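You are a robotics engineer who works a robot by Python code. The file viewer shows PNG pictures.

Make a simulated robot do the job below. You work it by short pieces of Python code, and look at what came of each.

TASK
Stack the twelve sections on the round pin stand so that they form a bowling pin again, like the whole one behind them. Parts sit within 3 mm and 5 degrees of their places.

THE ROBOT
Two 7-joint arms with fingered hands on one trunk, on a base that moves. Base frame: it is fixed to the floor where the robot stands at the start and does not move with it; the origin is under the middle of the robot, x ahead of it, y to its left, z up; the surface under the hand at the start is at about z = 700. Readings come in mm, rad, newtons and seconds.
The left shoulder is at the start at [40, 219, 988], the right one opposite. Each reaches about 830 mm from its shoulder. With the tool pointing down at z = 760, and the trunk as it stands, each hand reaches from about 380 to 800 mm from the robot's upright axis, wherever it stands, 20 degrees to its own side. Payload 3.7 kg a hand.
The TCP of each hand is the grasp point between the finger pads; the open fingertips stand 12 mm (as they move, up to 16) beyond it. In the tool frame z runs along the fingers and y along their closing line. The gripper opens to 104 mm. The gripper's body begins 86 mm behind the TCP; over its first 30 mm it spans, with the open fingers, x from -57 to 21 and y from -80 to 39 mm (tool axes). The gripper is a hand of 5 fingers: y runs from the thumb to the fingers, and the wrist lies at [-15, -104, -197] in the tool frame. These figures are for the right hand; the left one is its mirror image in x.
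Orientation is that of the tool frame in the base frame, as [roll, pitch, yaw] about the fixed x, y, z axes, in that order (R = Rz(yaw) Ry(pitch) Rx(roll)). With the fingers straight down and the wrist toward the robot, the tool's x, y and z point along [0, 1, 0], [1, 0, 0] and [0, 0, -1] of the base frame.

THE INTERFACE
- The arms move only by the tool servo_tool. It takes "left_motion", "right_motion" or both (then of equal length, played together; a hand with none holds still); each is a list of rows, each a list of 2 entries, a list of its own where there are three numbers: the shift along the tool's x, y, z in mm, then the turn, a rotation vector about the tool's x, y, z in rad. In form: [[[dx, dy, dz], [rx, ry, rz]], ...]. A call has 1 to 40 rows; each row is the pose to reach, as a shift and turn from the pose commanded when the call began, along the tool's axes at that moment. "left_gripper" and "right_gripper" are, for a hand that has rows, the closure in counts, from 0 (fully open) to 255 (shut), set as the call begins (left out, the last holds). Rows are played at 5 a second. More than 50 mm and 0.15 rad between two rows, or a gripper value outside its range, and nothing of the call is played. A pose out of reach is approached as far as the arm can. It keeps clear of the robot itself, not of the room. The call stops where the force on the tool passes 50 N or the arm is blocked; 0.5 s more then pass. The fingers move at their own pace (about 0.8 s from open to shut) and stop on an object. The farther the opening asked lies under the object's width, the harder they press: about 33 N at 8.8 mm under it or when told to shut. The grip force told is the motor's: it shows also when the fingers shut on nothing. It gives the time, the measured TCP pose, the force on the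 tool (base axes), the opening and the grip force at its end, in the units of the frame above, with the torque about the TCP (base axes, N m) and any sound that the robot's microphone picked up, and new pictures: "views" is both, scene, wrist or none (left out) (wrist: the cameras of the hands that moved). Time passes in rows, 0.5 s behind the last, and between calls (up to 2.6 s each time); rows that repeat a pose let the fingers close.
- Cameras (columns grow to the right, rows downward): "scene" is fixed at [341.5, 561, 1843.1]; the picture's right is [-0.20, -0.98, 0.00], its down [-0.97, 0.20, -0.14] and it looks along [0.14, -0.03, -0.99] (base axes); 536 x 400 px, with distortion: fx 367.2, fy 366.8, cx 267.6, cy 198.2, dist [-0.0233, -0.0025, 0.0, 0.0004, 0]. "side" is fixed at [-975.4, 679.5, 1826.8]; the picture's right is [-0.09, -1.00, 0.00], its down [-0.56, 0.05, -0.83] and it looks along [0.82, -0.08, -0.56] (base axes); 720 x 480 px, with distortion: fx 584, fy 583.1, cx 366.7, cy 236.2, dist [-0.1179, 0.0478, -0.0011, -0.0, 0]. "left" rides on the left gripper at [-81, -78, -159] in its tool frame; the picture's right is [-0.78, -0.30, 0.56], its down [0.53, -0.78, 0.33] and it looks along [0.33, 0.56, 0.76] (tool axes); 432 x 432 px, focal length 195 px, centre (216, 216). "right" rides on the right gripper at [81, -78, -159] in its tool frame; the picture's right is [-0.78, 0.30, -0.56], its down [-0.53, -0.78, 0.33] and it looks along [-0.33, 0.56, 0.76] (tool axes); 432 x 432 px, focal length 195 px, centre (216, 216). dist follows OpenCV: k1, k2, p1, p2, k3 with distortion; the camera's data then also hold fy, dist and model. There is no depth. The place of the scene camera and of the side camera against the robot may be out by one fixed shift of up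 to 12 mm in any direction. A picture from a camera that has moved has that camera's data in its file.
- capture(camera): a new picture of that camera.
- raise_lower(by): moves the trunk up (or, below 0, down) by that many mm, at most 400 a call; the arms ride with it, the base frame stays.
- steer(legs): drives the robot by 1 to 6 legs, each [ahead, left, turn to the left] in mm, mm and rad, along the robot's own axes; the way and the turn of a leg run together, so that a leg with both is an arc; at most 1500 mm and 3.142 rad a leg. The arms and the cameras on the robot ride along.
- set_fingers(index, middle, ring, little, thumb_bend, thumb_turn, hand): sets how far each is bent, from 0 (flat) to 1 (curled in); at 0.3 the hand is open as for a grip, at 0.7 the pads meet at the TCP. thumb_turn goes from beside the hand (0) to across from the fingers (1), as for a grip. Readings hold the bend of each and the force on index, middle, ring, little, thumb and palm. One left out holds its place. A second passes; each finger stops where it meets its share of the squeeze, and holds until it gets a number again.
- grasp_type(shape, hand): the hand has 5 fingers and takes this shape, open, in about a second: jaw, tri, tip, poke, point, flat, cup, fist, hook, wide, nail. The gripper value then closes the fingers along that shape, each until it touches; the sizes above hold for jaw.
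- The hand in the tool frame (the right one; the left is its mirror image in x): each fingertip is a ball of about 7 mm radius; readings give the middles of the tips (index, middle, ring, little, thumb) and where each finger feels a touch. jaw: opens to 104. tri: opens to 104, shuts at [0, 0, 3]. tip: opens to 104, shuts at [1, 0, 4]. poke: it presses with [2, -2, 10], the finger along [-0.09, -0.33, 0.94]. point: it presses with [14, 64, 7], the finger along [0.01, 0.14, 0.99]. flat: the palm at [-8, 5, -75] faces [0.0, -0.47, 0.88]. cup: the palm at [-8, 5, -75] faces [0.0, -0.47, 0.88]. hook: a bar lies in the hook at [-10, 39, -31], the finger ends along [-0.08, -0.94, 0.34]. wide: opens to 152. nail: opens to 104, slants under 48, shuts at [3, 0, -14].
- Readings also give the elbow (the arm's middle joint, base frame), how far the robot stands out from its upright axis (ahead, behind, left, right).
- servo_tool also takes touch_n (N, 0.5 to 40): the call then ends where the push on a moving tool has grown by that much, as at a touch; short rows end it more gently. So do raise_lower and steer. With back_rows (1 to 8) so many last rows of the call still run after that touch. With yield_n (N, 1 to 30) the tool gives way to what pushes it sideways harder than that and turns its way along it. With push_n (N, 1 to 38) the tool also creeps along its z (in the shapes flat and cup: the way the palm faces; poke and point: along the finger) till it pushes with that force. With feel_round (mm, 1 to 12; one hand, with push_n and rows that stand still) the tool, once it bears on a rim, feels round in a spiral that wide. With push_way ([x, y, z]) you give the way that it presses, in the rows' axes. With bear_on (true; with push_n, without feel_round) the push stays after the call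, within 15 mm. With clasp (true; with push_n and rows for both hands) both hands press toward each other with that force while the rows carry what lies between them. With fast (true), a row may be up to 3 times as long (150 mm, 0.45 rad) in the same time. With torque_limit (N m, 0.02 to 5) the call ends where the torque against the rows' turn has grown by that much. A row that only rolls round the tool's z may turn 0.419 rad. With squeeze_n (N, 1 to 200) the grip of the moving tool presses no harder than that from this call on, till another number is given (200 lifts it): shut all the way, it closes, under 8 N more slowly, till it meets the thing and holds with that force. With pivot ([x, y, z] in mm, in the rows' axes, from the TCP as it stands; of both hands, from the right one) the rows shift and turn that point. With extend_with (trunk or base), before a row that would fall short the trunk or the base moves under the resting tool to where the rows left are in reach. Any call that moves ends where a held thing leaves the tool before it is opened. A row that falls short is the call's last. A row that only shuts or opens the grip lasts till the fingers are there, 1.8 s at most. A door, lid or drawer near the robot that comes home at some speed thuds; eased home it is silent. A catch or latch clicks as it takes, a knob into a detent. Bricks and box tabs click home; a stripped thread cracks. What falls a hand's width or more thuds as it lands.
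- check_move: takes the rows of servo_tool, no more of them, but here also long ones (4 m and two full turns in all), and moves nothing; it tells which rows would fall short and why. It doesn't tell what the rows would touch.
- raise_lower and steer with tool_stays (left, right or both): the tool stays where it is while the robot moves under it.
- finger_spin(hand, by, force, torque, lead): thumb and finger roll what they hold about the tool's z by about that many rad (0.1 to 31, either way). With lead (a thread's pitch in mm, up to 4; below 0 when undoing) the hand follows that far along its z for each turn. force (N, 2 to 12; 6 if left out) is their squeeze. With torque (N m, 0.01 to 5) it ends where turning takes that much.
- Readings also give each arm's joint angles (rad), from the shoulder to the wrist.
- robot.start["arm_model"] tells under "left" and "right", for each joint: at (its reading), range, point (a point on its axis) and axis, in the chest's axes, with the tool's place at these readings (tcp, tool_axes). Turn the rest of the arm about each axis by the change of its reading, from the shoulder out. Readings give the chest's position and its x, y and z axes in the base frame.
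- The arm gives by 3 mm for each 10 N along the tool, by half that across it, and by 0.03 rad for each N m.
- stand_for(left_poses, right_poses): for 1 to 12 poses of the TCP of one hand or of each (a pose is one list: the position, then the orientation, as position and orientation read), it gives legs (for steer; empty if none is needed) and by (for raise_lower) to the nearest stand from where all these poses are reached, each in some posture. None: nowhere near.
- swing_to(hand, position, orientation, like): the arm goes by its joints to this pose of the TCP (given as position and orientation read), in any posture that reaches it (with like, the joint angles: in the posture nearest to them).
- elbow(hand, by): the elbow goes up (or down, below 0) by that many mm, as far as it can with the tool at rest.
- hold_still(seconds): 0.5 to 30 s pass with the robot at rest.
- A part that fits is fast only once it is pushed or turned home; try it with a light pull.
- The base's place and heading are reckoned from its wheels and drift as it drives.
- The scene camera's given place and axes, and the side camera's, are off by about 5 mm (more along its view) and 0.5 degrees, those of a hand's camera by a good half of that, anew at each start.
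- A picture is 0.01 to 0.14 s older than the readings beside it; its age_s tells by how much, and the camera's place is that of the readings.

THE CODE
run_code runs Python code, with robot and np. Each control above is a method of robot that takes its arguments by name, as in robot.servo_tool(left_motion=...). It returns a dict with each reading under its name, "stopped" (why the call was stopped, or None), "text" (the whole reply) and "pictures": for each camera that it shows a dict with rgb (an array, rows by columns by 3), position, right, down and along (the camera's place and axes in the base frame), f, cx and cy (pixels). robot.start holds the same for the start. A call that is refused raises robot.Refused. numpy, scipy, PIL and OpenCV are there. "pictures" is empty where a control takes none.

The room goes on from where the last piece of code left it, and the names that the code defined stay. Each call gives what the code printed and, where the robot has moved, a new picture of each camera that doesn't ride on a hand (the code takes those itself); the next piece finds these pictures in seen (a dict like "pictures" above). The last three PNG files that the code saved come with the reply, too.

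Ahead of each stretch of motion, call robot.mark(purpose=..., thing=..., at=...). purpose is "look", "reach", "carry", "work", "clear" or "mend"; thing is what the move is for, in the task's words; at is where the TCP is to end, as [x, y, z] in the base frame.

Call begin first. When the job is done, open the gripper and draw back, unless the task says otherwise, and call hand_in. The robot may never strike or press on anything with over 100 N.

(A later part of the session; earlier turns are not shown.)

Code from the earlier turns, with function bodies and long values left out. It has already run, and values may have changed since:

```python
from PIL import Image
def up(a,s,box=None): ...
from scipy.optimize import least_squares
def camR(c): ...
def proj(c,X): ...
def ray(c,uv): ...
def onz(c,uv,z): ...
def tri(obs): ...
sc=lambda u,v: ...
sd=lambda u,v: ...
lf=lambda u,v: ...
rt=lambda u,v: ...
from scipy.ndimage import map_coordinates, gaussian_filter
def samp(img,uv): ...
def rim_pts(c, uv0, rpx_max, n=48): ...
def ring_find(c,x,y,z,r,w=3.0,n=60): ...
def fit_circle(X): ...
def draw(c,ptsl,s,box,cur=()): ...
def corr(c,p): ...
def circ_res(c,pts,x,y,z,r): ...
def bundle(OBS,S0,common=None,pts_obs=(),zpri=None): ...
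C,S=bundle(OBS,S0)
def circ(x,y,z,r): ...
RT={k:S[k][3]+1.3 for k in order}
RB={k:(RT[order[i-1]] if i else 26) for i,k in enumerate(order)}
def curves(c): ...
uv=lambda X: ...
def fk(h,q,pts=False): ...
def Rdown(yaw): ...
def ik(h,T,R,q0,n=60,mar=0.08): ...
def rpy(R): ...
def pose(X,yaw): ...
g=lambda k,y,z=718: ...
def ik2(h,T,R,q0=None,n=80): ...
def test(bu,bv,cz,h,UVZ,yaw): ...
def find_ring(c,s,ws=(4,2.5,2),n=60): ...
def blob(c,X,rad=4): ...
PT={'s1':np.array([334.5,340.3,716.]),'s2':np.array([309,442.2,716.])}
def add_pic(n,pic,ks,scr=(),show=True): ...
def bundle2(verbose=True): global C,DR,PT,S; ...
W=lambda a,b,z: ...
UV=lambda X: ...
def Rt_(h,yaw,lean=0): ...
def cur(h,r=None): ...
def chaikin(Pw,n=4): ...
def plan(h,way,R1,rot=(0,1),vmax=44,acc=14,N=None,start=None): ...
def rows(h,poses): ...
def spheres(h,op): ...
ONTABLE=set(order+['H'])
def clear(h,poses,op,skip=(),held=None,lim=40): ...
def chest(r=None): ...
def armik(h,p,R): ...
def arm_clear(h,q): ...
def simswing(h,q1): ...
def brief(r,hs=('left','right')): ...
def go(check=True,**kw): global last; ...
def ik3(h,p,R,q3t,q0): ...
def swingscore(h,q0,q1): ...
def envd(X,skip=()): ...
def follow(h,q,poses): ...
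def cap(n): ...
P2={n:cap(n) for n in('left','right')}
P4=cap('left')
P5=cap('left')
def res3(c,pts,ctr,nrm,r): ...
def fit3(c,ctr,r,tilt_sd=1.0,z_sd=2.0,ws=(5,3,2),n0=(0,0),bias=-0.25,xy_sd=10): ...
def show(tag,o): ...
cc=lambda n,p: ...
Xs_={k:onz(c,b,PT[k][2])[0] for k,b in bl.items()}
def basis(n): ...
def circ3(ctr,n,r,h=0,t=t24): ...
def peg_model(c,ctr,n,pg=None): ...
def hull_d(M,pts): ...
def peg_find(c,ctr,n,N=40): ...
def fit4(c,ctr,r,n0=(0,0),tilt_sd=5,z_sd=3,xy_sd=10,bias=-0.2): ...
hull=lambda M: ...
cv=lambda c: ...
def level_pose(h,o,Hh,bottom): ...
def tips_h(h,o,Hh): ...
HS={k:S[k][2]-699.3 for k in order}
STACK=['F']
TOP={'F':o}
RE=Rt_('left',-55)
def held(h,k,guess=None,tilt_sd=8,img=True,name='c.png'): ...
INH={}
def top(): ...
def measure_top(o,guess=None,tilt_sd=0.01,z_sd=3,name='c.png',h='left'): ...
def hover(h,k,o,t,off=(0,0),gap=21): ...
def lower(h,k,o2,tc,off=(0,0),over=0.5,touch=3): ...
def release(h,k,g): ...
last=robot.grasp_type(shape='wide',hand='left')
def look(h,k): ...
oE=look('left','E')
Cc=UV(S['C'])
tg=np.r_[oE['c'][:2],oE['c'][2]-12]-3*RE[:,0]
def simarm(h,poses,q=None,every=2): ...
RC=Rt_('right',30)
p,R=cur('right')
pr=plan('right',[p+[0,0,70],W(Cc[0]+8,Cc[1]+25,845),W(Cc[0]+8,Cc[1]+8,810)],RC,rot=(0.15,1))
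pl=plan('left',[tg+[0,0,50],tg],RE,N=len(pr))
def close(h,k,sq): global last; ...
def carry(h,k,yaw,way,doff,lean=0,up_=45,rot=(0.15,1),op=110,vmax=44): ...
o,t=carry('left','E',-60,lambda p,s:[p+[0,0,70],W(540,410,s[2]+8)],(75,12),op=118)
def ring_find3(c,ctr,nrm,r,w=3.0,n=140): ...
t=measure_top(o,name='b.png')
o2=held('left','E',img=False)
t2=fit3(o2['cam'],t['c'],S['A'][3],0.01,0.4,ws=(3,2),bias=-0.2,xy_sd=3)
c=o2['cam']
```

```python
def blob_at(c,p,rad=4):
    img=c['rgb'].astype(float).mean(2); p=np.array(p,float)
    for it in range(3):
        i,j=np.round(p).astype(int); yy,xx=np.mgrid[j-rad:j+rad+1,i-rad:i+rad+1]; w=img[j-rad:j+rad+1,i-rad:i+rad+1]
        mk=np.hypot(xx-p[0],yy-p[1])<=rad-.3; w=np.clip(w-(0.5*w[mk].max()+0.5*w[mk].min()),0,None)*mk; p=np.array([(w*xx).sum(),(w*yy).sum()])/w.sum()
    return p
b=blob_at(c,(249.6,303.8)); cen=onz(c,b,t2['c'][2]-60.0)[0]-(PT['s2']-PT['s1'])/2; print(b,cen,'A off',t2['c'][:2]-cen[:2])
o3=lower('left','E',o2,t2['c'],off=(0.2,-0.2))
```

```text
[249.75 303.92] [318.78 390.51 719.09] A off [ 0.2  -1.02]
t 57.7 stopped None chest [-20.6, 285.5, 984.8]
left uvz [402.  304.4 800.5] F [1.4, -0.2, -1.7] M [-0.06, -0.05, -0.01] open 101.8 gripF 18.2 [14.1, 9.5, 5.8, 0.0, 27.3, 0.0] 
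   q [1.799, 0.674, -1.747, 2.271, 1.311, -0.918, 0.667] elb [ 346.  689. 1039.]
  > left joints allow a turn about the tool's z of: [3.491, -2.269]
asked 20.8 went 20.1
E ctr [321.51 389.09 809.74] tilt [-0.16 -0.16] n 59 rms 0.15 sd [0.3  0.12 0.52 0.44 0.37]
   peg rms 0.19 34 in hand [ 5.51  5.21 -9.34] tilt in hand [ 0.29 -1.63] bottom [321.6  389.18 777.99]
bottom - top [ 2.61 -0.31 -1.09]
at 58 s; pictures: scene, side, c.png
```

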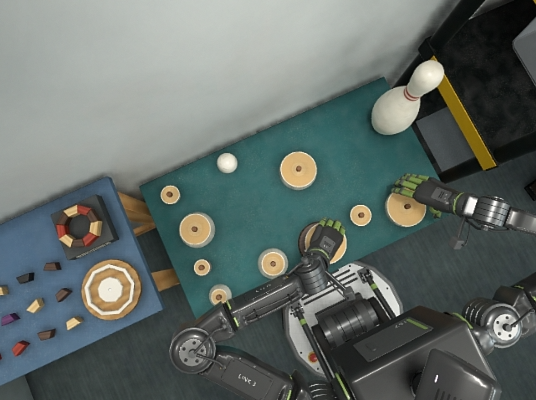

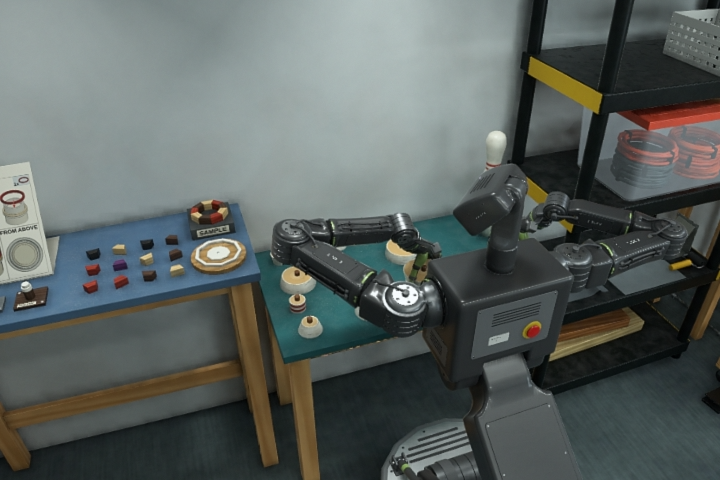

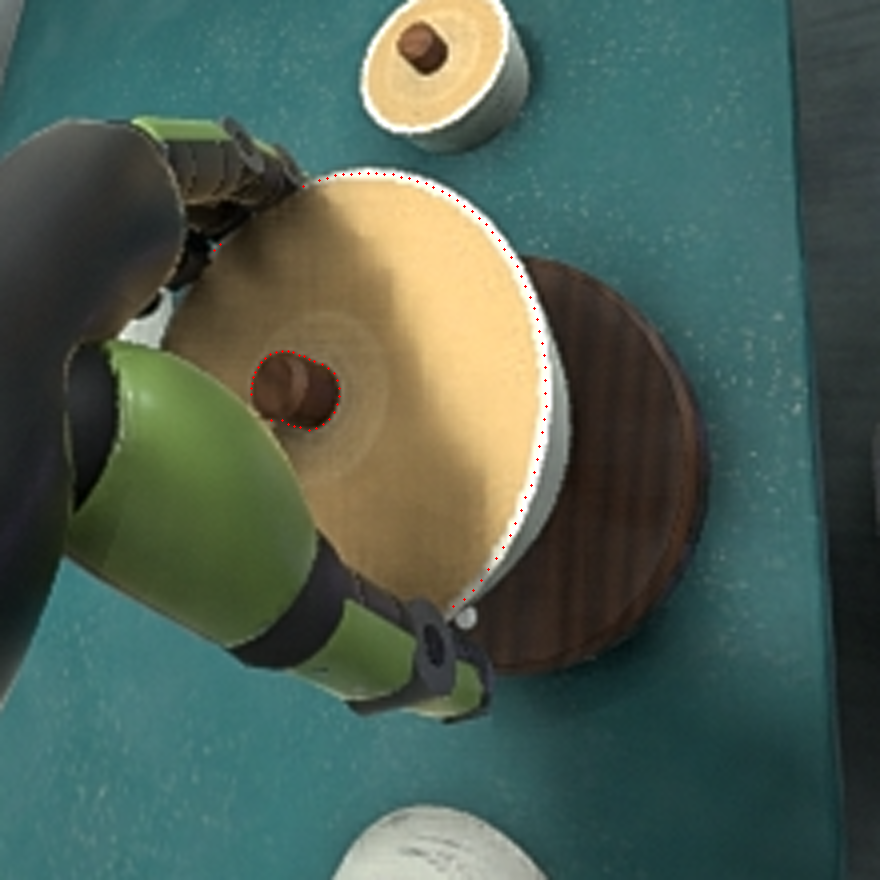

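```python
def vs_screw(o,px,which,zsum):
    c=o['cam']; b=blob_at(c,px); cen=onz(c,b,o['c'][2]-zsum)[0]+(PT['s2']-PT['s1'])/2*(1 if which=='s1' else -1); print('off the stand axis',(o['c'][:2]-cen[:2]).round(1),b)
vs_screw(o3,(246.4,304.1),'s2',60+31.7)
TOP['A']=t2
o=release('left','E',22)
Image.fromarray(draw(o['cam'],[o['pts']],6,(150,170,320,350))).save('c.png')
```

```text
off the stand axis [ 1.  -0.7] [246.35 303.94]
t 59.1 stopped None chest [-20.8, 285.6, 984.8]
left uvz [402.  304.2 800. ] F [0.2, 1.0, 0.3] M [0.02, 0.01, 0.02] open 138.9 gripF 0.0 [0.0, 0.0, 0.0, 0.1, 0.0, 0.0] 
   q [1.798, 0.672, -1.747, 2.271, 1.307, -0.918, 0.668] elb [ 347.  688. 1039.]
  > left joints allow a turn about the tool's z of: [3.491, -2.269]
[[-6.3, 75.3, -8.8], [10.7, 77.3, -7.3], [27.3, 77.2, -11.1], [43.5, 73.5, -32.0], [-1.0, -78.4, -9.8]]
E ctr [320.05 389.59 810.29] tilt [-0.05  0.57] n 68 rms 0.25 sd [0.21 0.09 0.39 0.35 0.35]
   peg rms 0.14 40 in hand [  4.87   3.6  -10.35] tilt in hand [ 0.87 -2.09] bottom [320.08 389.27 778.54]
on top: delta [ 1.06  0.1  31.2 ] H 31.7
at 59 s; pictures: scene, side, c.png
```

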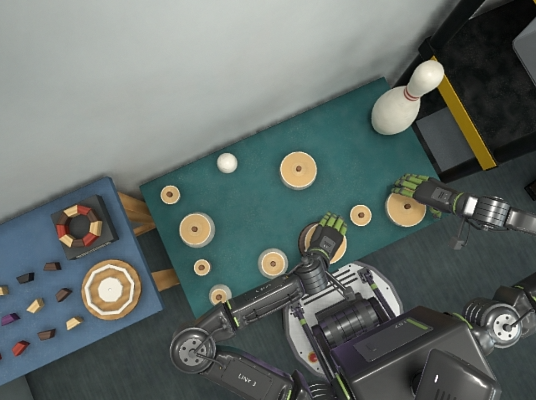

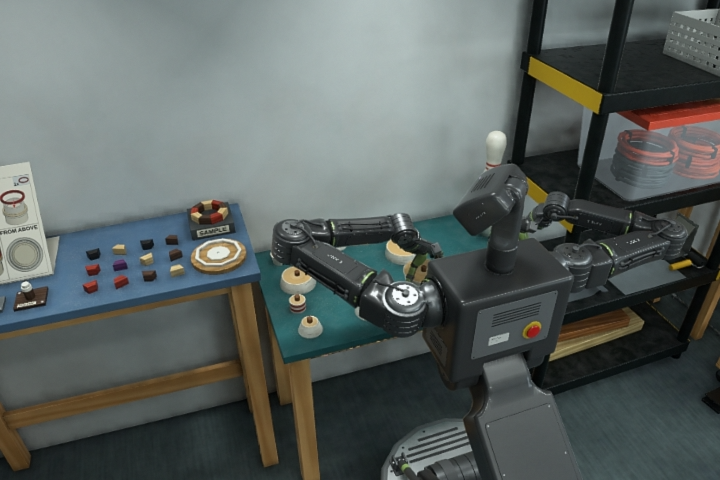

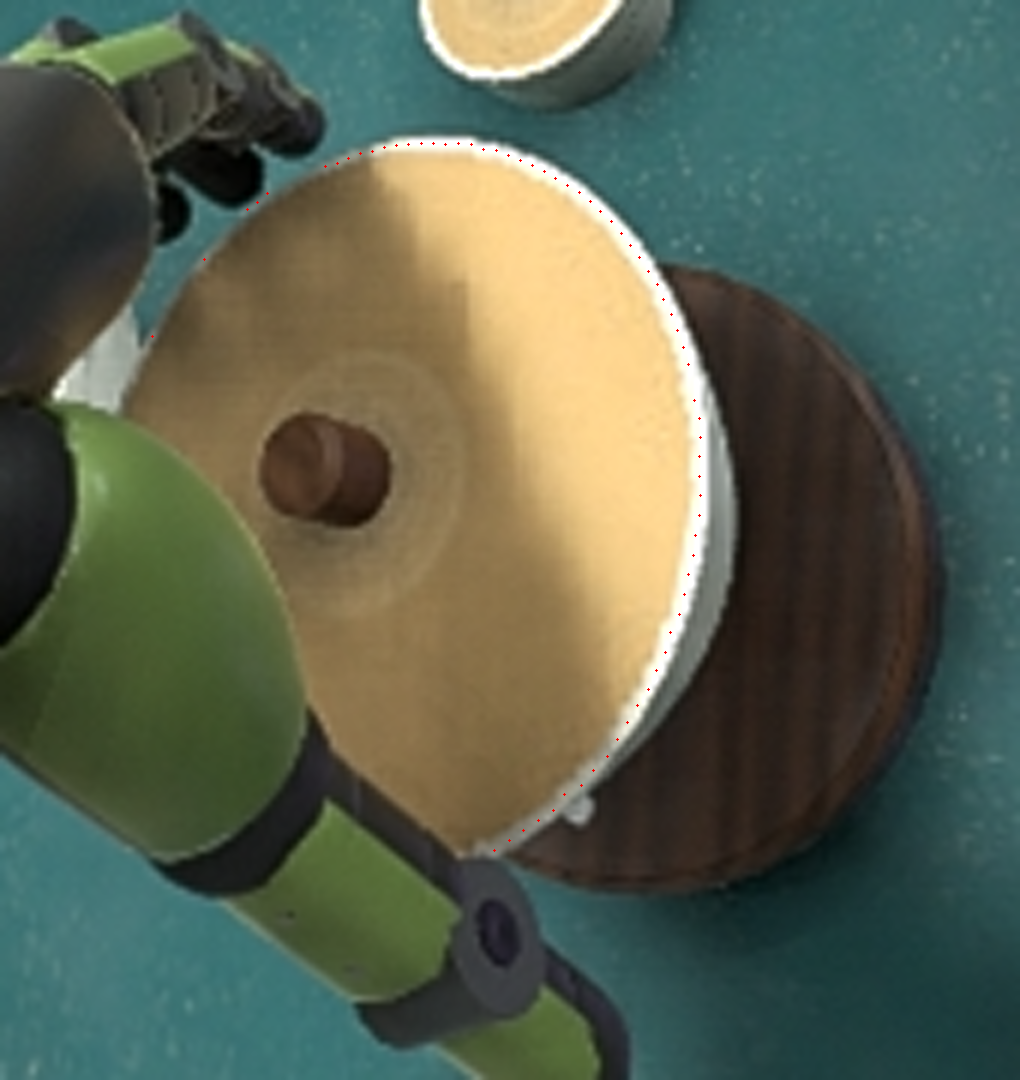

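```python
oC=look('right','C')
I_=UV(S['I']); RI=Rt_('left',15); p,R=cur('left')
pl=plan('left',[p+[0,0,70],W(520,480,875),W(I_[0]-5,I_[1]-8,845),W(I_[0]-5,I_[1]-5,815)],RI,rot=(0.15,1))
tg=np.r_[oC['c'][:2],oC['c'][2]-14]+3*RC[:,0]
pr=plan('right',[tg+[0,0,50],tg],RC,N=len(pl))
print(len(pl),clear('left',pl[2:],140),simarm('left',pl,every=0),clear('right',pr,142,'C'),simarm('right',pr,every=0))
robot.mark(purpose='reach',thing='fourth section (right hand), sixth section (left hand)',at=tg.round().tolist())
go(left=pl,right=pr,right_gripper=16); print(last['right_fingertips'])
o=held('right','C',oC['c'],name='b.png')
if np.abs(INH['right'][0][:2]-[-3,0]).max()<5: o=close('right','C',18)
```

```text
C ctr [378.74 107.54 731.31] tilt [ 0. -0.] n 134 rms 0.15 sd [0.11 0.07 0.21 0.01 0.01]
   vs map [2.46 0.11 0.19]
18 {'stack': (29, 0, 1)} (array([ 1.86,  1.08, -1.86,  1.75,  1.15, -1.13,  1.04]), {}) {'table': (4, 17, 1)} (array([ 1.42,  1.57, -1.73,  2.41, -2.11,  0.78, -2.64]), {})
t 63.2 stopped None chest [-20.5, 287.3, 987.8]
left uvz [602.  627.3 815. ] F [-0.4, 0.2, -0.3] M [0.01, 0.01, 0.0] open 139.5 gripF 0.0 [0.0, 0.0, 0.1, 0.1, 0.0, 0.0] 
   q [1.829, 1.082, -1.831, 1.754, 1.138, -1.141, 1.044] elb [ 251.  775. 1026.]
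right uvz [395.8  20.1 717.3] F [0.1, 0.4, -0.4] M [0.0, 0.02, 0.02] open 141.3 gripF 0.1 [0.1, 0.1, 0.0, 0.0, 0.1, 0.1] 
   q [1.386, 1.576, -1.714, 2.416, -2.131, 0.759, -2.628] elb [ 113. -250.  981.]
  > left joints allow a turn about the tool's z of: [2.269, -2.443]
  > right joints allow a turn about the tool's z of: [0.349, -0.175]
[[5.8, 77.7, -9.8], [-10.7, 77.7, -8.4], [-27.5, 79.6, -12.5], [-45.4, 75.3, -33.5], [-0.1, -79.4, -10.0]]
C ctr [378.33 106.94 730.84] tilt [ 0.04 -0.37] n 73 rms 0.13 sd [0.23 0.09 0.43 0.25 0.3 ]
   peg rms 0.26 40 in hand [ -5.35  -1.36 -13.54] tilt in hand [-0.41  0.21] bottom [378.3  107.15 699.02]
t 65.1 stopped None chest [-20.9, 287.1, 987.8]
right uvz [396.5  19.1 719.1] F [-0.3, -3.1, 3.7] M [0.08, -0.03, 0.03] open 113.1 gripF 18.4 [12.6, 9.6, 2.0, 0.0, 25.8, 0.1] 
   q [1.389, 1.578, -1.71, 2.414, -2.117, 0.763, -2.639] elb [ 113. -250.  981.]
  > right joints allow a turn about the tool's z of: [0.349, -0.175]
[[5.8, 63.8, -0.4], [-10.9, 62.0, 4.1], [-28.0, 58.7, 0.0], [-43.6, 55.2, -18.0], [1.7, -66.4, -2.0]]
C ctr [377.73 105.82 731.19] tilt [ 0.05 -0.18] n 69 rms 0.14 sd [0.18 0.09 0.3  0.26 0.28]
   peg rms 0.24 35 in hand [ -4.55  -2.68 -12.1 ] tilt in hand [-0.29  0.35] bottom [377.7  105.92 699.37]
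at 65 s; pictures: scene, side, b.png, c.png
```

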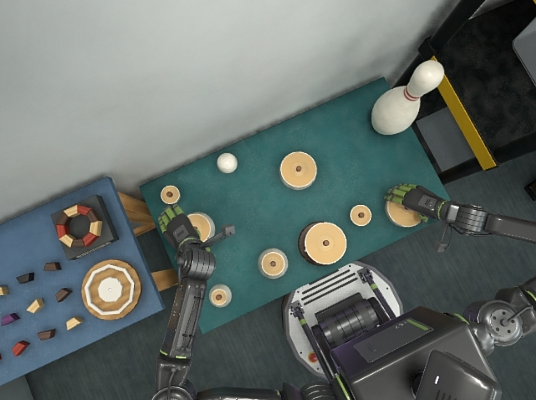

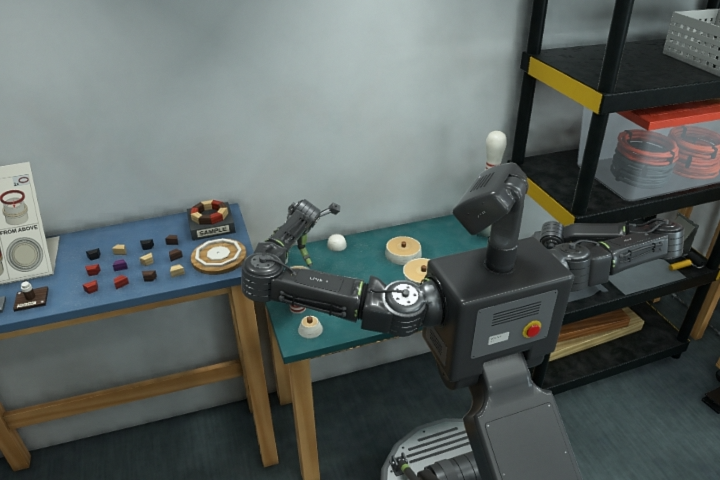

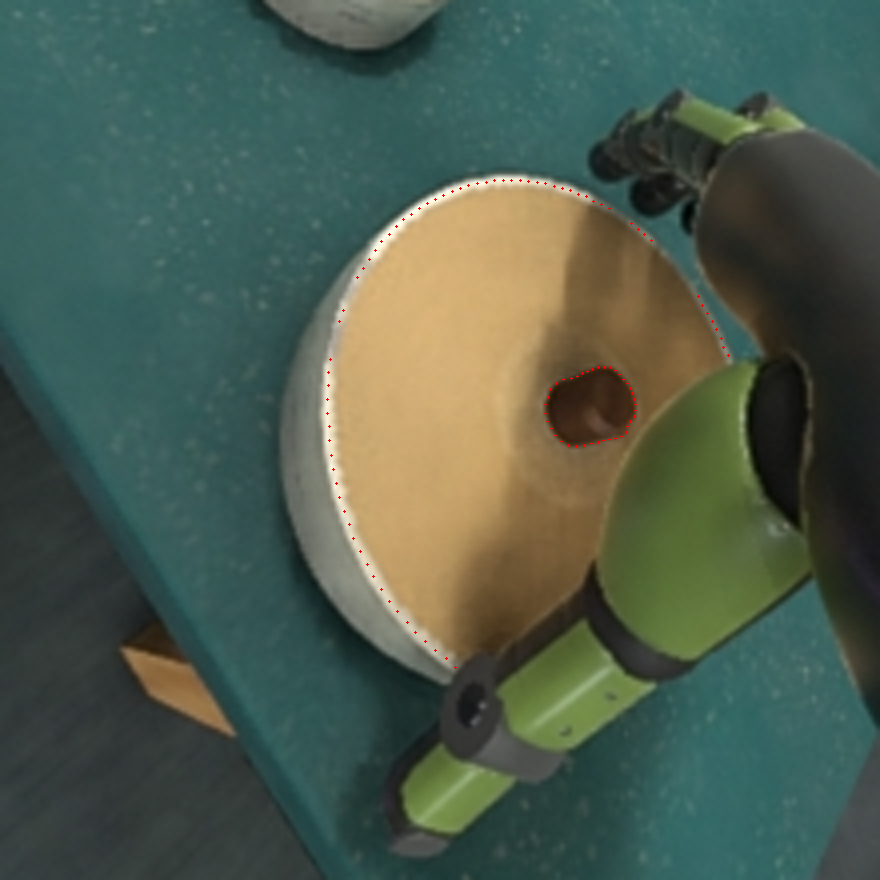

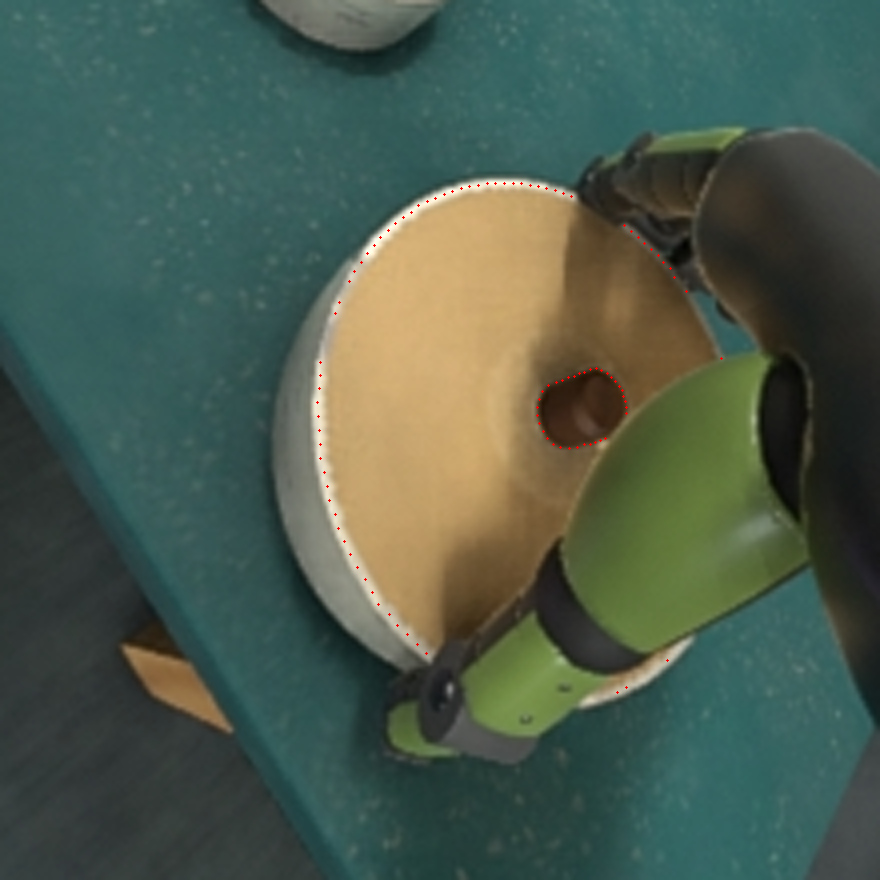

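```python
AX=(PT['s1']+PT['s2'])/2
def register(o,ks=None,verbose=True):
    c=o['cam']; obs={}
    for k in (ks or [k for k in ONTABLE if k!='H']):
        q=(S[k][:3]-c['position'])@camR(c).T
        if q[2]<50: continue
        px=proj(c,S[k][:3])[0]
        if px.min()<0 or px.max()>432: continue
        f=None
        try: f=fit3(c,S[k][:3],S[k][3],0.01,2,ws=(4,2.5),bias=-0.2,xy_sd=4)
        except Exception as e: pass
        if f is not None and len(f['pts'])>60 and f['rms']<0.25: obs[k]=f['pts']
    if not obs: print('no landmarks'); return None
    fn=lambda d:np.concatenate([(res3(corr(c,d),p_,S[k][:3],np.array([0,0,1.]),S[k][3])+0.2)/0.2/np.sqrt(len(p_)/10) for k,p_ in obs.items()]+[d[:3]/1.5,d[3:]/0.002])
    s=least_squares(fn,np.zeros(6),x_scale=[1,1,1,.002,.002,.002]); c2=corr(c,s.x)
    if verbose: print('register on',list(obs),s.x[:3],np.degrees(s.x[3:]))
    Ra,Rb=camR(c),camR(c2)
    return lambda X:c2['position']+((np.array(X)-c['position'])@Ra.T)@Rb
def scene_top(pic,z=None):
    k=STACK[-1]; c=cc('scene',pic); z=z or 719+sum(HS[j] for j in STACK)
    f=fit3(c,np.r_[AX[:2],z],S[k][3],0.01,0.01,ws=(2,1.5),bias=-0.37)
    if f is not None: print('scene: top',k,'off axis',f['c'][:2]-AX[:2],len(f['pts']),round(f['rms'],2))
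scene_top(seen['scene'])
o,t=carry('right','C',35,lambda p,s:[p+[0,0,90],W(440,130,s[2]+5)],(70,-40),op=122)
g=register(o)
if g: print('top off axis',g(t['c'])-AX)
if np.abs(o['tilt']).max()<6 and t['rms']<0.35: o2,t2=hover('right','C',o,t)
```

```text
scene: top E off axis [-0.62 -0.07] 126 0.12
11 {'stack': (28, 7, 'held')} {'shelf': 12}
t 67.8 stopped None chest [-20.6, 288.5, 988.7]
right uvz [479.9 263.9 869.9] F [1.6, 0.2, -2.4] M [0.03, 0.0, 0.04] open 113.7 gripF 18.5 [12.6, 9.1, 3.1, 0.0, 23.4, 0.1] 
   q [1.761, 0.607, -1.503, 2.089, -1.861, 1.251, -2.182] elb [ 361.  -99. 1044.]
  > right joints allow a turn about the tool's z of: [5.76, -0.524]
[[7.4, 60.7, 0.9], [-10.1, 60.7, 3.4], [-26.9, 55.7, 0.7], [-43.6, 55.2, -18.0], [0.7, -69.2, -3.1]]
C ctr [399.4  364.85 883.06] tilt [0.52 1.9 ] n 69 rms 0.13 sd [0.15 0.08 0.2  0.38 0.23]
   peg rms 0.67 38 in hand [ -2.65  -2.73 -13.14] tilt in hand [0.81 1.5 ] bottom [399.11 363.8  851.26]
top E ctr [319.55 389.28 811.99] tilt [-0. -0.] n 109 rms 0.21 sd [0.05 0.05 0.19 0.01 0.01]
   peg 40 0.1 vs stored [-0.5  -0.31  1.7 ]
few 9
register on ['I', 'J', 'G', 'D', 'L'] [-0.85  0.88  0.42] [ 0.08  0.15 -0.06]
top off axis [-0.19 -0.55 91.57]
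tips [12.6  9.8 12.2 30.6 13.1]
t 69.3 stopped None chest [-20.2, 288.8, 985.6]
right uvz [407.5 307.7 852.3] F [-0.8, -0.4, -2.6] M [0.03, 0.0, -0.01] open 113.7 gripF 18.1 [12.4, 9.2, 3.1, 0.0, 23.2, 0.1] 
   q [1.787, 0.471, -1.524, 2.279, -1.963, 1.328, -1.843] elb [ 381.  -58. 1050.]
  > right joints allow a turn about the tool's z of: [6.283, -0.698]
C ctr [321.05 388.49 865.26] tilt [0.05 0.41] n 72 rms 0.19 sd [0.15 0.08 0.21 0.3  0.23]
   peg rms 0.52 37 in hand [ -5.31  -2.03 -13.07] tilt in hand [1.03 1.29] bottom [321.02 388.26 833.44]
top now ctr [321.16 388.77 812.03] tilt [ 0. -0.] n 24 rms 0.23 sd [0.16 0.31 0.4  0.01 0.01]
   moved [ 1.61 -0.51  0.04]  held bottom - top [-0.14 -0.5  21.41]
at 69 s; pictures: scene, side, b.png, c.png
```

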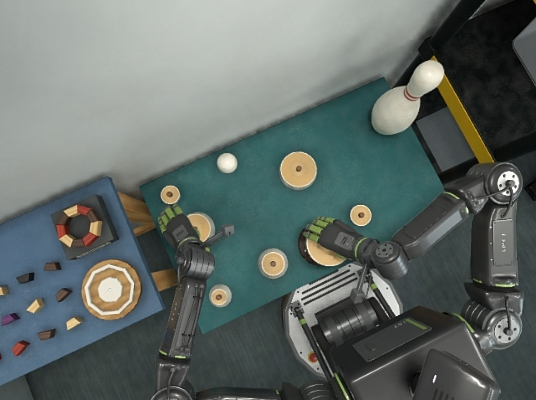

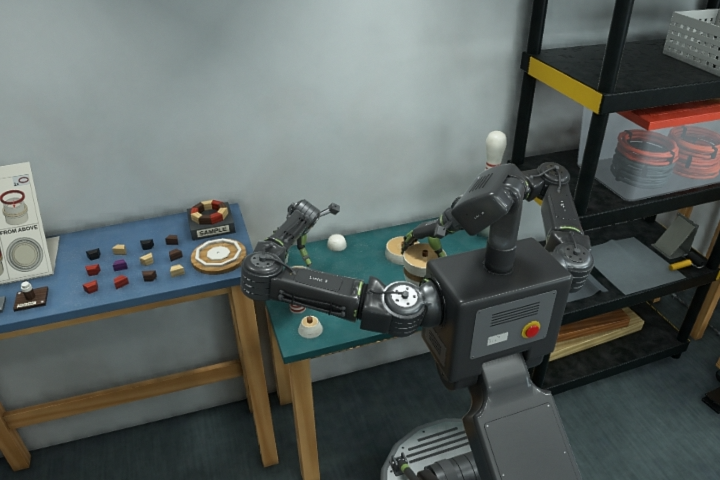

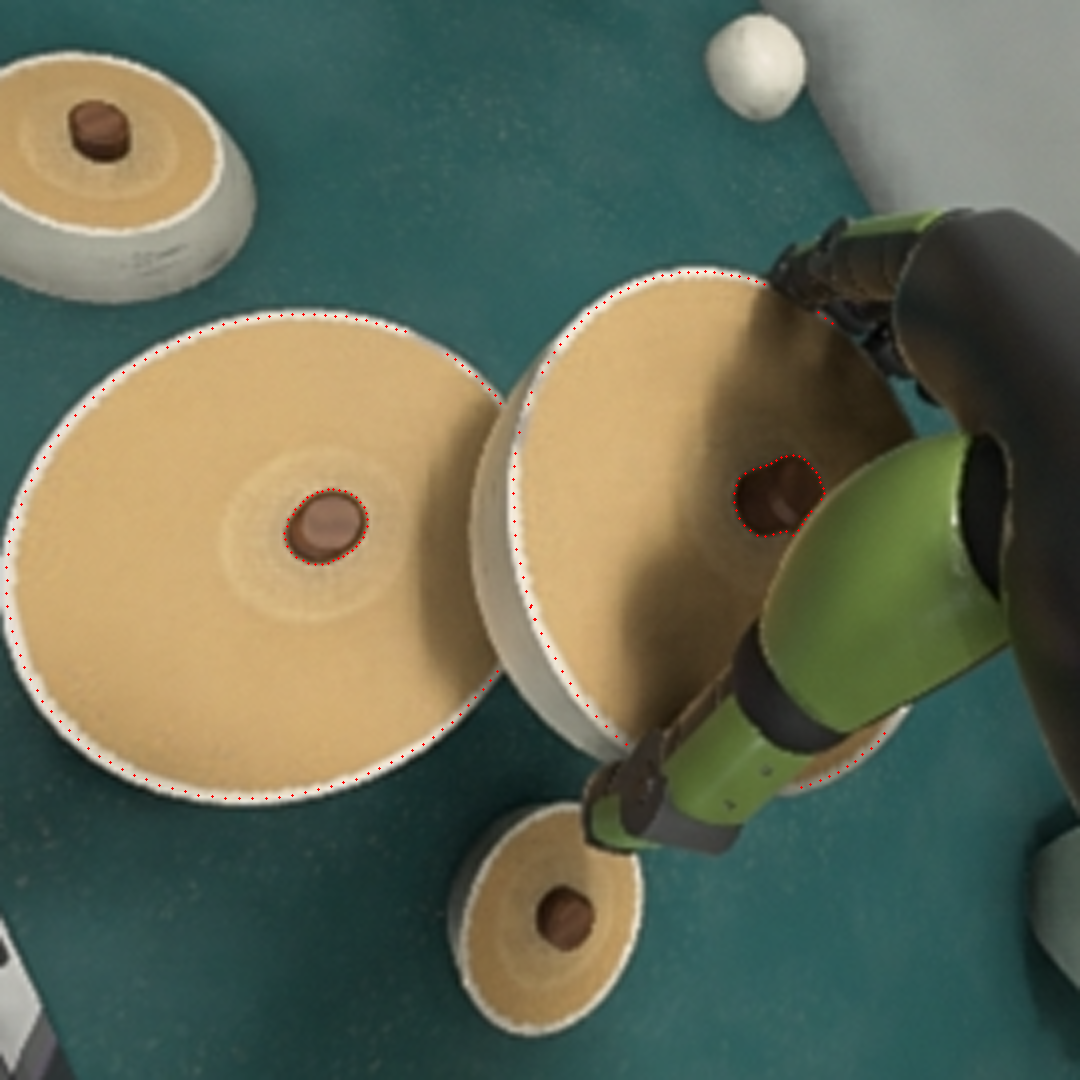

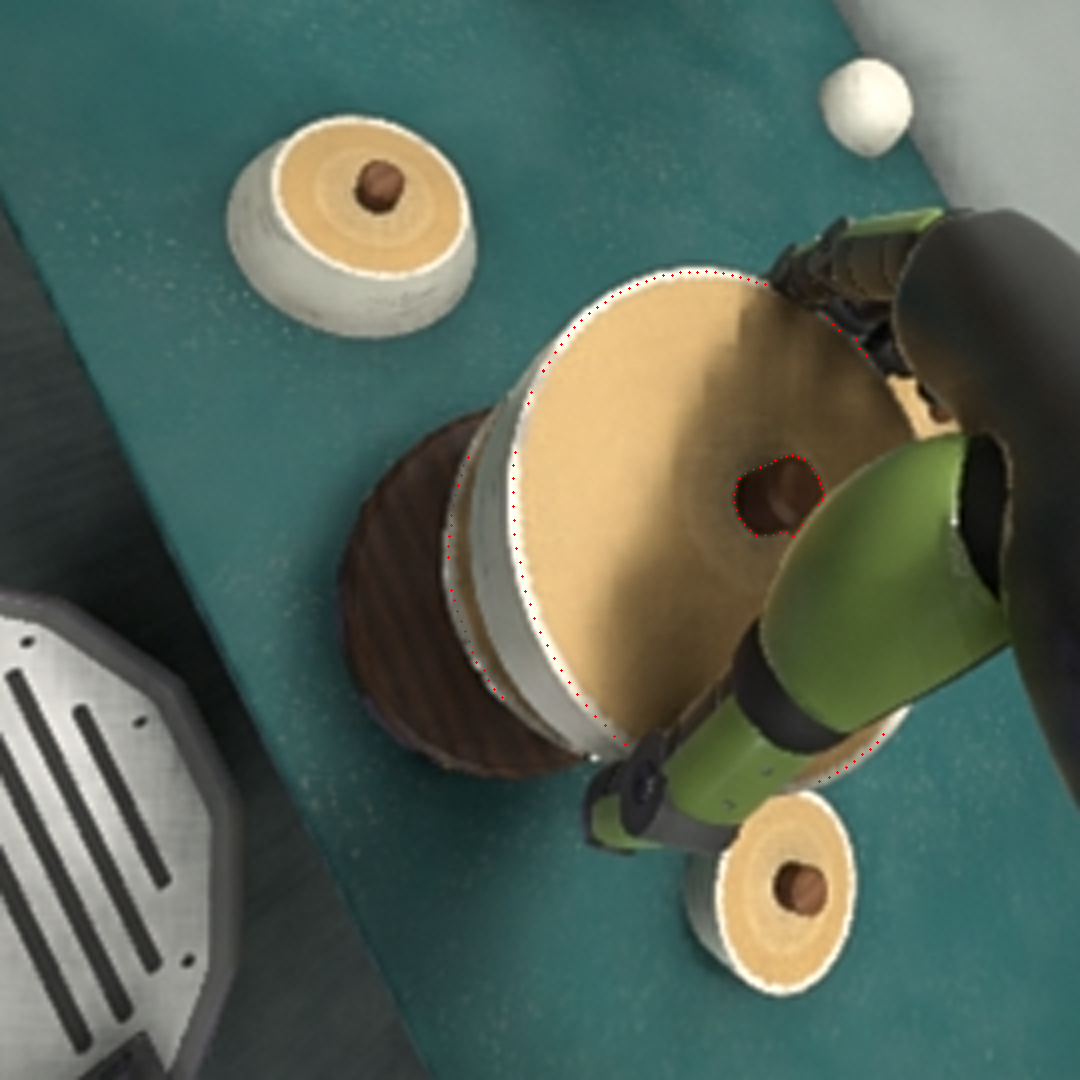

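```python
def seat(h,k,o2,t2,off,g,over=0.6):
    z0=last[h+'_position'][2]; gap=o2['b'][2]-t2['c'][2]
    o3=lower(h,k,o2,t2['c'],off=off,over=over); went=z0-last[h+'_position'][2]
    if went<gap-2.5 or np.abs(o3['tilt']).max()>3: print('NOT SEATED?'); return None
    TOP[STACK[-1]]=t2; o=release(h,k,g); gg=register(o)
    if gg: print('placed, off axis',gg(o['c'])-AX,'expected z',round(sum(HS[j] for j in STACK),1))
    return o
o=seat('right','C',o2,t2,(0.2,0.3),16)
```

```text
t 71.0 stopped None chest [-20.2, 288.7, 985.6]
right uvz [407.5 308.9 831.6] F [0.5, -1.4, -1.7] M [-0.01, -0.07, -0.04] open 113.7 gripF 17.9 [12.3, 9.2, 3.2, 0.0, 23.3, 0.1] 
   q [1.738, 0.469, -1.566, 2.293, -2.049, 1.311, -1.819] elb [ 382.  -59. 1038.]
  > right joints allow a turn about the tool's z of: [6.283, -0.698]
asked 22.0 went 20.7
C ctr [318.61 391.11 843.22] tilt [ 0.14 -0.07] n 69 rms 0.22 sd [0.15 0.08 0.2  0.36 0.22]
   peg rms 0.57 35 in hand [ -2.75  -2.32 -11.73] tilt in hand [0.82 1.39] bottom [318.53 391.15 811.4 ]
bottom - top [-2.63  2.38 -0.63]
t 72.5 stopped None chest [-20.4, 288.8, 985.6]
right uvz [408.2 308.2 830.5] F [0.3, -0.1, -1.4] M [0.0, 0.02, 0.02] open 143.6 gripF 0.1 [0.1, 0.0, 0.0, 0.1, 0.0, 0.0] 
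   q [1.735, 0.475, -1.567, 2.295, -2.056, 1.307, -1.819] elb [ 383.  -63. 1031.]
  > right joints allow a turn about the tool's z of: [6.283, -0.698]
[[6.1, 78.2, -9.8], [-10.7, 79.1, -9.0], [-28.0, 78.9, -13.5], [-44.6, 74.1, -33.4], [-0.2, -78.5, -11.3]]
C ctr [319.28 389.13 842.4 ] tilt [ 0.14 -0.56] n 57 rms 0.22 sd [0.23 0.1  0.41 0.49 0.34]
   peg rms 0.16 40 in hand [ -3.54  -3.49 -12.07] tilt in hand [0.56 1.36] bottom [319.21 389.45 810.58]
on top: delta [-1.88  0.37 30.37] H 31.8
register on ['I', 'J', 'G', 'D', 'K', 'L'] [-0.25  0.07  0.15] [0.01 0.11 0.  ]
placed, off axis [  0.32   0.01 122.66] expected z 123.7
at 73 s; pictures: scene, side, c.png
```

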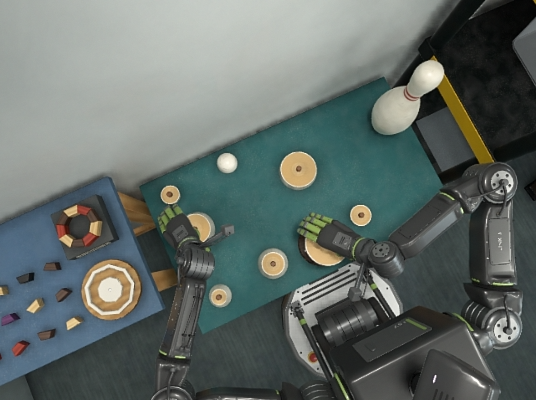

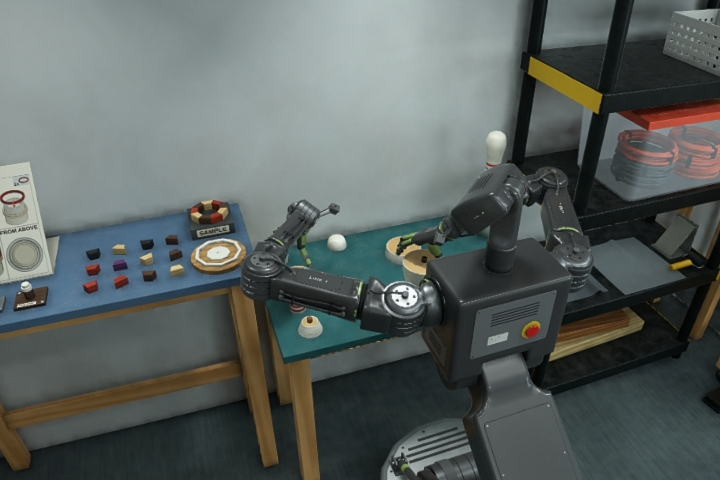

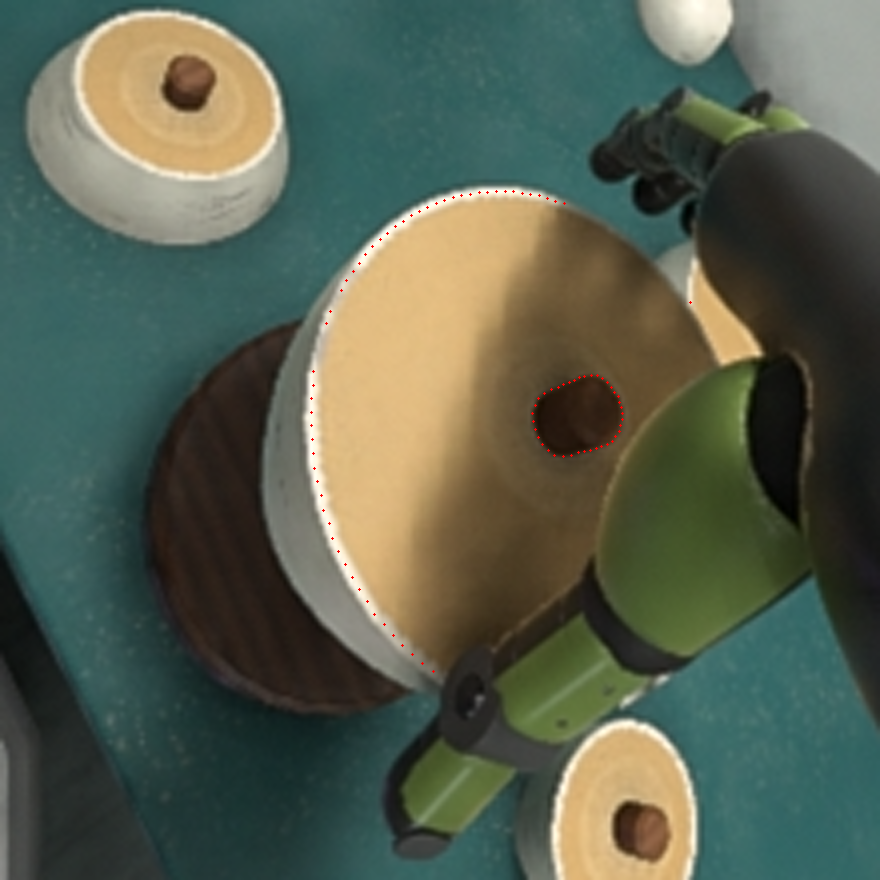

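```python
RBr=Rt_('right',30); p,R=cur('right')
tg=np.r_[S['B'][:2]+[1.3,0.2],S['B'][2]-15]+3*RBr[:,0]
pr=plan('right',[p+[0,0,62],np.r_[(p[:2]+tg[:2])/2,p[2]+62],np.r_[tg[:2],880],tg+[0,0,60],tg],RBr,acc=11)
print(len(pr),clear('right',pr[2:],142,'B'),simarm('right',pr,every=0))
cl=clear('right',pr[2:-1],142,'B')
robot.mark(purpose='reach',thing='fifth section',at=tg.round().tolist())
if min([99]+[x[0] for k,x in cl.items() if k!='table'])>10:
    go(right=pr)
    o=held('right','B',S['B'][:3]+[1.3,0.2,0],name='b.png')
    if np.abs(INH['right'][0][:2]-[-3,0]).max()<5: o=close('right','B',18)
```

```text
14 {'stack': (19, 0, 4), 'table': (3, 11, 1)} (array([ 1.47,  0.39, -1.66,  1.42, -2.03,  0.89, -2.47]), {'shelf': 55})
t 75.8 stopped None chest [-19.8, 287.9, 988.1]
right uvz [641.8 269.4 715.8] F [-0.6, 0.0, 0.0] M [0.0, 0.01, 0.0] open 144.2 gripF 0.1 [0.1, 0.1, 0.1, 0.1, 0.0, 0.1] 
   q [1.464, 0.4, -1.642, 1.422, -2.037, 0.901, -2.475] elb [393. -36. 953.]
  > right joints allow a turn about the tool's z of: [1.92, -0.175]
B ctr [557.68 408.21 731.17] tilt [ 0.03 -0.52] n 81 rms 0.13 sd [0.26 0.1  0.48 0.26 0.33]
   peg rms 0.77 39 in hand [ -4.95  -1.2  -15.37] tilt in hand [-0.39 -0.37] bottom [557.66 408.5  699.36]
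t 78.0 stopped None chest [-20.0, 287.7, 988.1]
right uvz [642.  268.3 718.6] F [0.5, 0.1, 1.5] M [0.07, 0.01, 0.1] open 108.6 gripF 18.5 [15.9, 7.9, 2.1, 0.1, 24.7, 0.0] 
   q [1.466, 0.401, -1.641, 1.422, -2.032, 0.899, -2.48] elb [391. -36. 954.]
  > right joints allow a turn about the tool's z of: [1.92, -0.175]
[[5.5, 59.1, 1.5], [-10.7, 58.1, 2.2], [-28.4, 52.5, -0.6], [-42.6, 49.8, -15.0], [1.4, -66.0, -1.6]]
B ctr [553.25 406.94 731.19] tilt [ 0.07 -0.36] n 69 rms 0.2 sd [0.29 0.11 0.57 0.32 0.4 ]
   peg rms 0.48 32 in hand [ -1.74  -4.85 -12.6 ] tilt in hand [-0.14 -0.17] bottom [553.21 407.14 699.38]
at 78 s; pictures: scene, side, b.png, c.png
```

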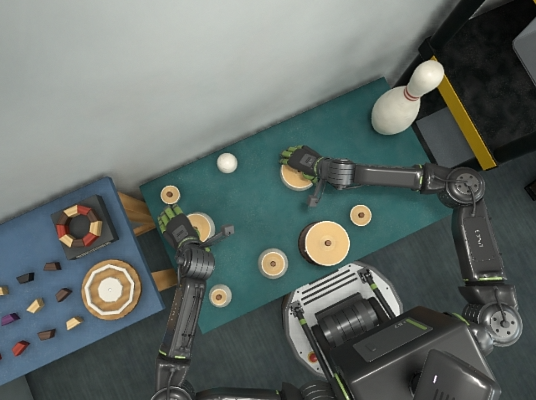

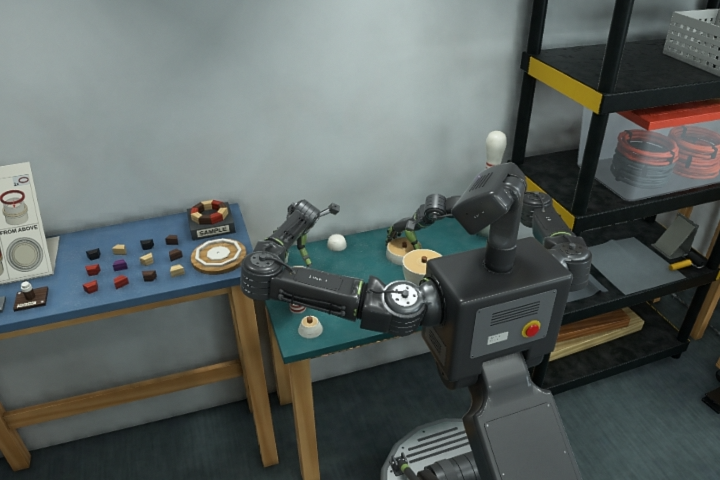

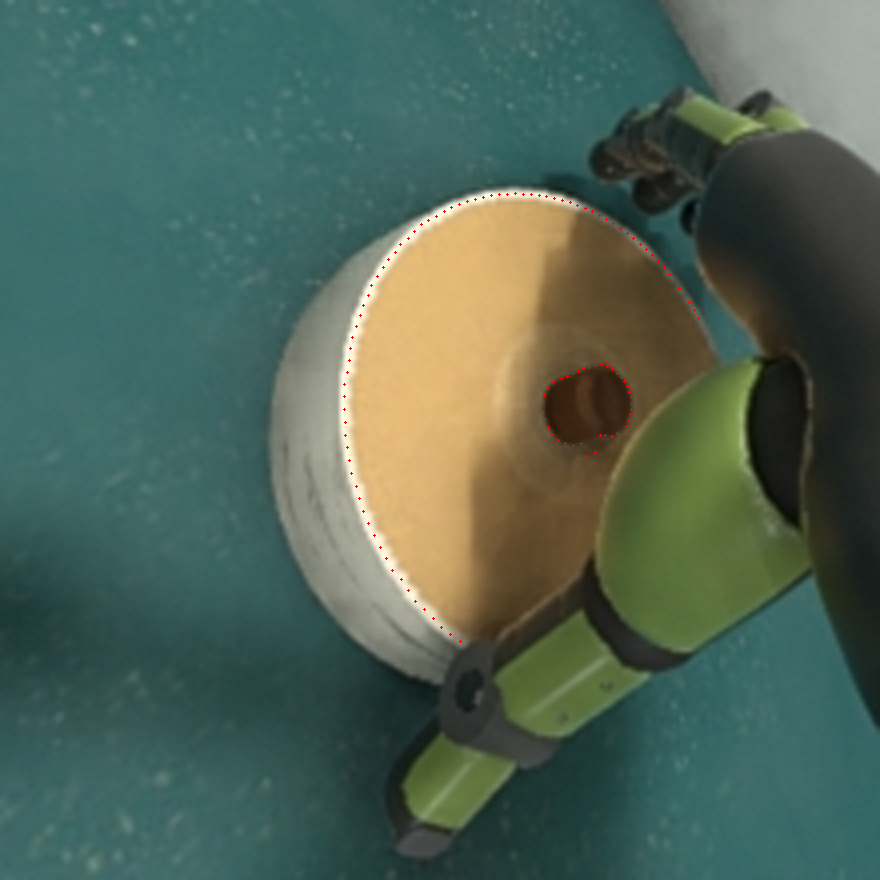

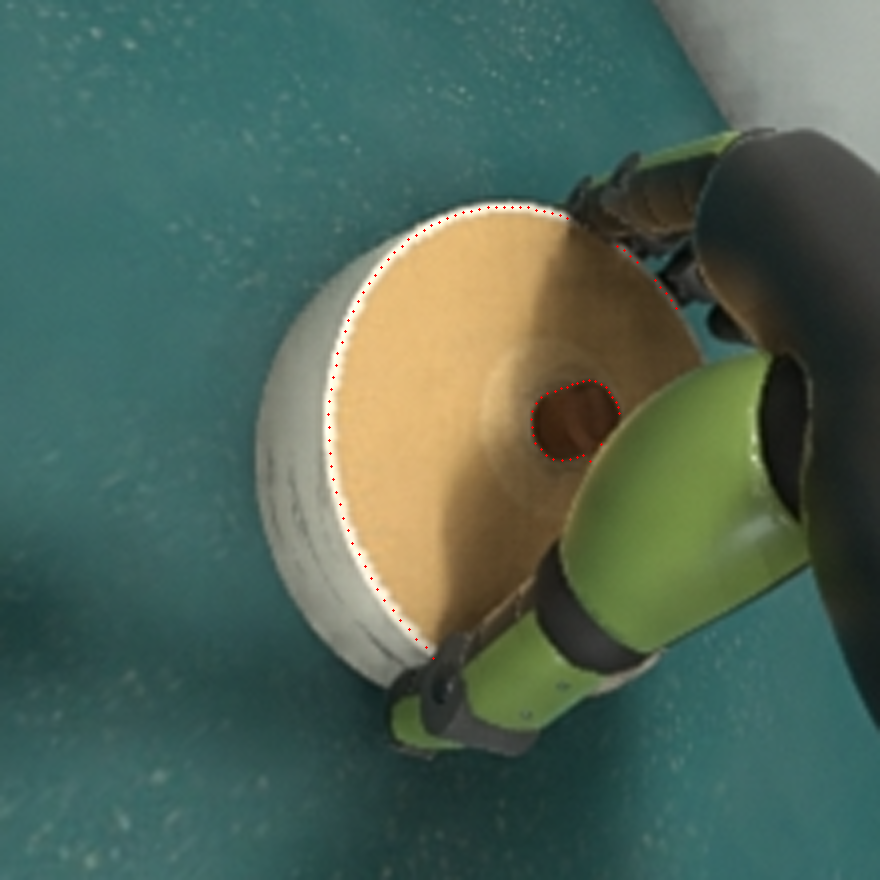

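```python
scene_top(seen['scene'])
o,t=carry('right','B',35,lambda p,s:[np.r_[p[:2],s[2]-30],np.r_[0.7*p[:2]+0.3*s[:2],s[2]+6]],(75,-20),op=120)
g=register(o)
if g: print('top off axis',g(t['c'])-AX)
if np.abs(o['tilt']).max()<6 and t['rms']<0.35: o2,t2=hover('right','B',o,t)
```

```text
scene: top C off axis [-1.19  0.63] 128 0.12
11 {'stack': (23, 8, 'held')} {'shelf': 48}
t 80.6 stopped None chest [-19.1, 289.0, 988.7]
right uvz [480.  284.3 904.9] F [-0.7, 0.5, -1.9] M [0.06, 0.0, 0.0] open 105.6 gripF 18.1 [12.7, 7.7, 1.7, 0.0, 22.0, 0.0] 
   q [1.836, 0.529, -1.47, 2.023, -1.789, 1.299, -2.171] elb [ 371.  -74. 1065.]
  > right joints allow a turn about the tool's z of: [5.934, -0.524]
[[6.1, 56.9, 2.9], [-10.5, 56.4, 3.8], [-27.7, 51.2, 0.9], [-42.6, 49.8, -15.0], [0.2, -66.2, -2.2]]
B ctr [393.98 384.51 912.98] tilt [-0.01  4.47] n 70 rms 0.3 sd [0.25 0.1  0.51 0.29 0.37]
   peg rms 0.2 38 in hand [-2.34 -3.18 -8.06] tilt in hand [2.52 3.36] bottom [393.98 382.03 881.27]
top C ctr [319.45 390.02 843.46] tilt [ 0. -0.] n 103 rms 0.13 sd [0.05 0.05 0.19 0.01 0.01]
   peg 40 0.12 vs stored [0.17 0.89 1.06]
register on ['I', 'J', 'G', 'D', 'L'] [-0.7   1.2   0.34] [ 0.07  0.2  -0.05]
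top off axis [ -0.44  -0.1  123.03]
tips [17.8 16.1 17.9 33.1 15.4]
t 82.1 stopped None chest [-20.0, 289.4, 987.5]
right uvz [410.3 309.4 888.1] F [-0.2, -0.2, -2.2] M [0.0, 0.02, 0.03] open 105.5 gripF 18.1 [13.2, 8.0, 1.5, 0.1, 22.8, 0.0] 
   q [1.834, 0.504, -1.466, 2.264, -1.888, 1.306, -1.869] elb [ 373.  -68. 1068.]
  > right joints allow a turn about the tool's z of: [6.283, -0.698]
B ctr [320.56 388.32 895.22] tilt [0.58 0.25] n 71 rms 0.26 sd [0.26 0.14 0.54 0.3  0.37]
   peg rms 0.44 36 in hand [-4.73 -5.61 -7.68] tilt in hand [2.65 3.57] bottom [320.24 388.18 863.42]
top now ctr [316.8  388.61 843.4 ] tilt [-0.  0.] n 13 rms 0.24 sd [0.21 0.25 0.41 0.01 0.01]
   moved [-2.65 -1.42 -0.06]  held bottom - top [ 3.44 -0.42 20.02]
at 82 s; pictures: scene, side, b.png, c.png
```

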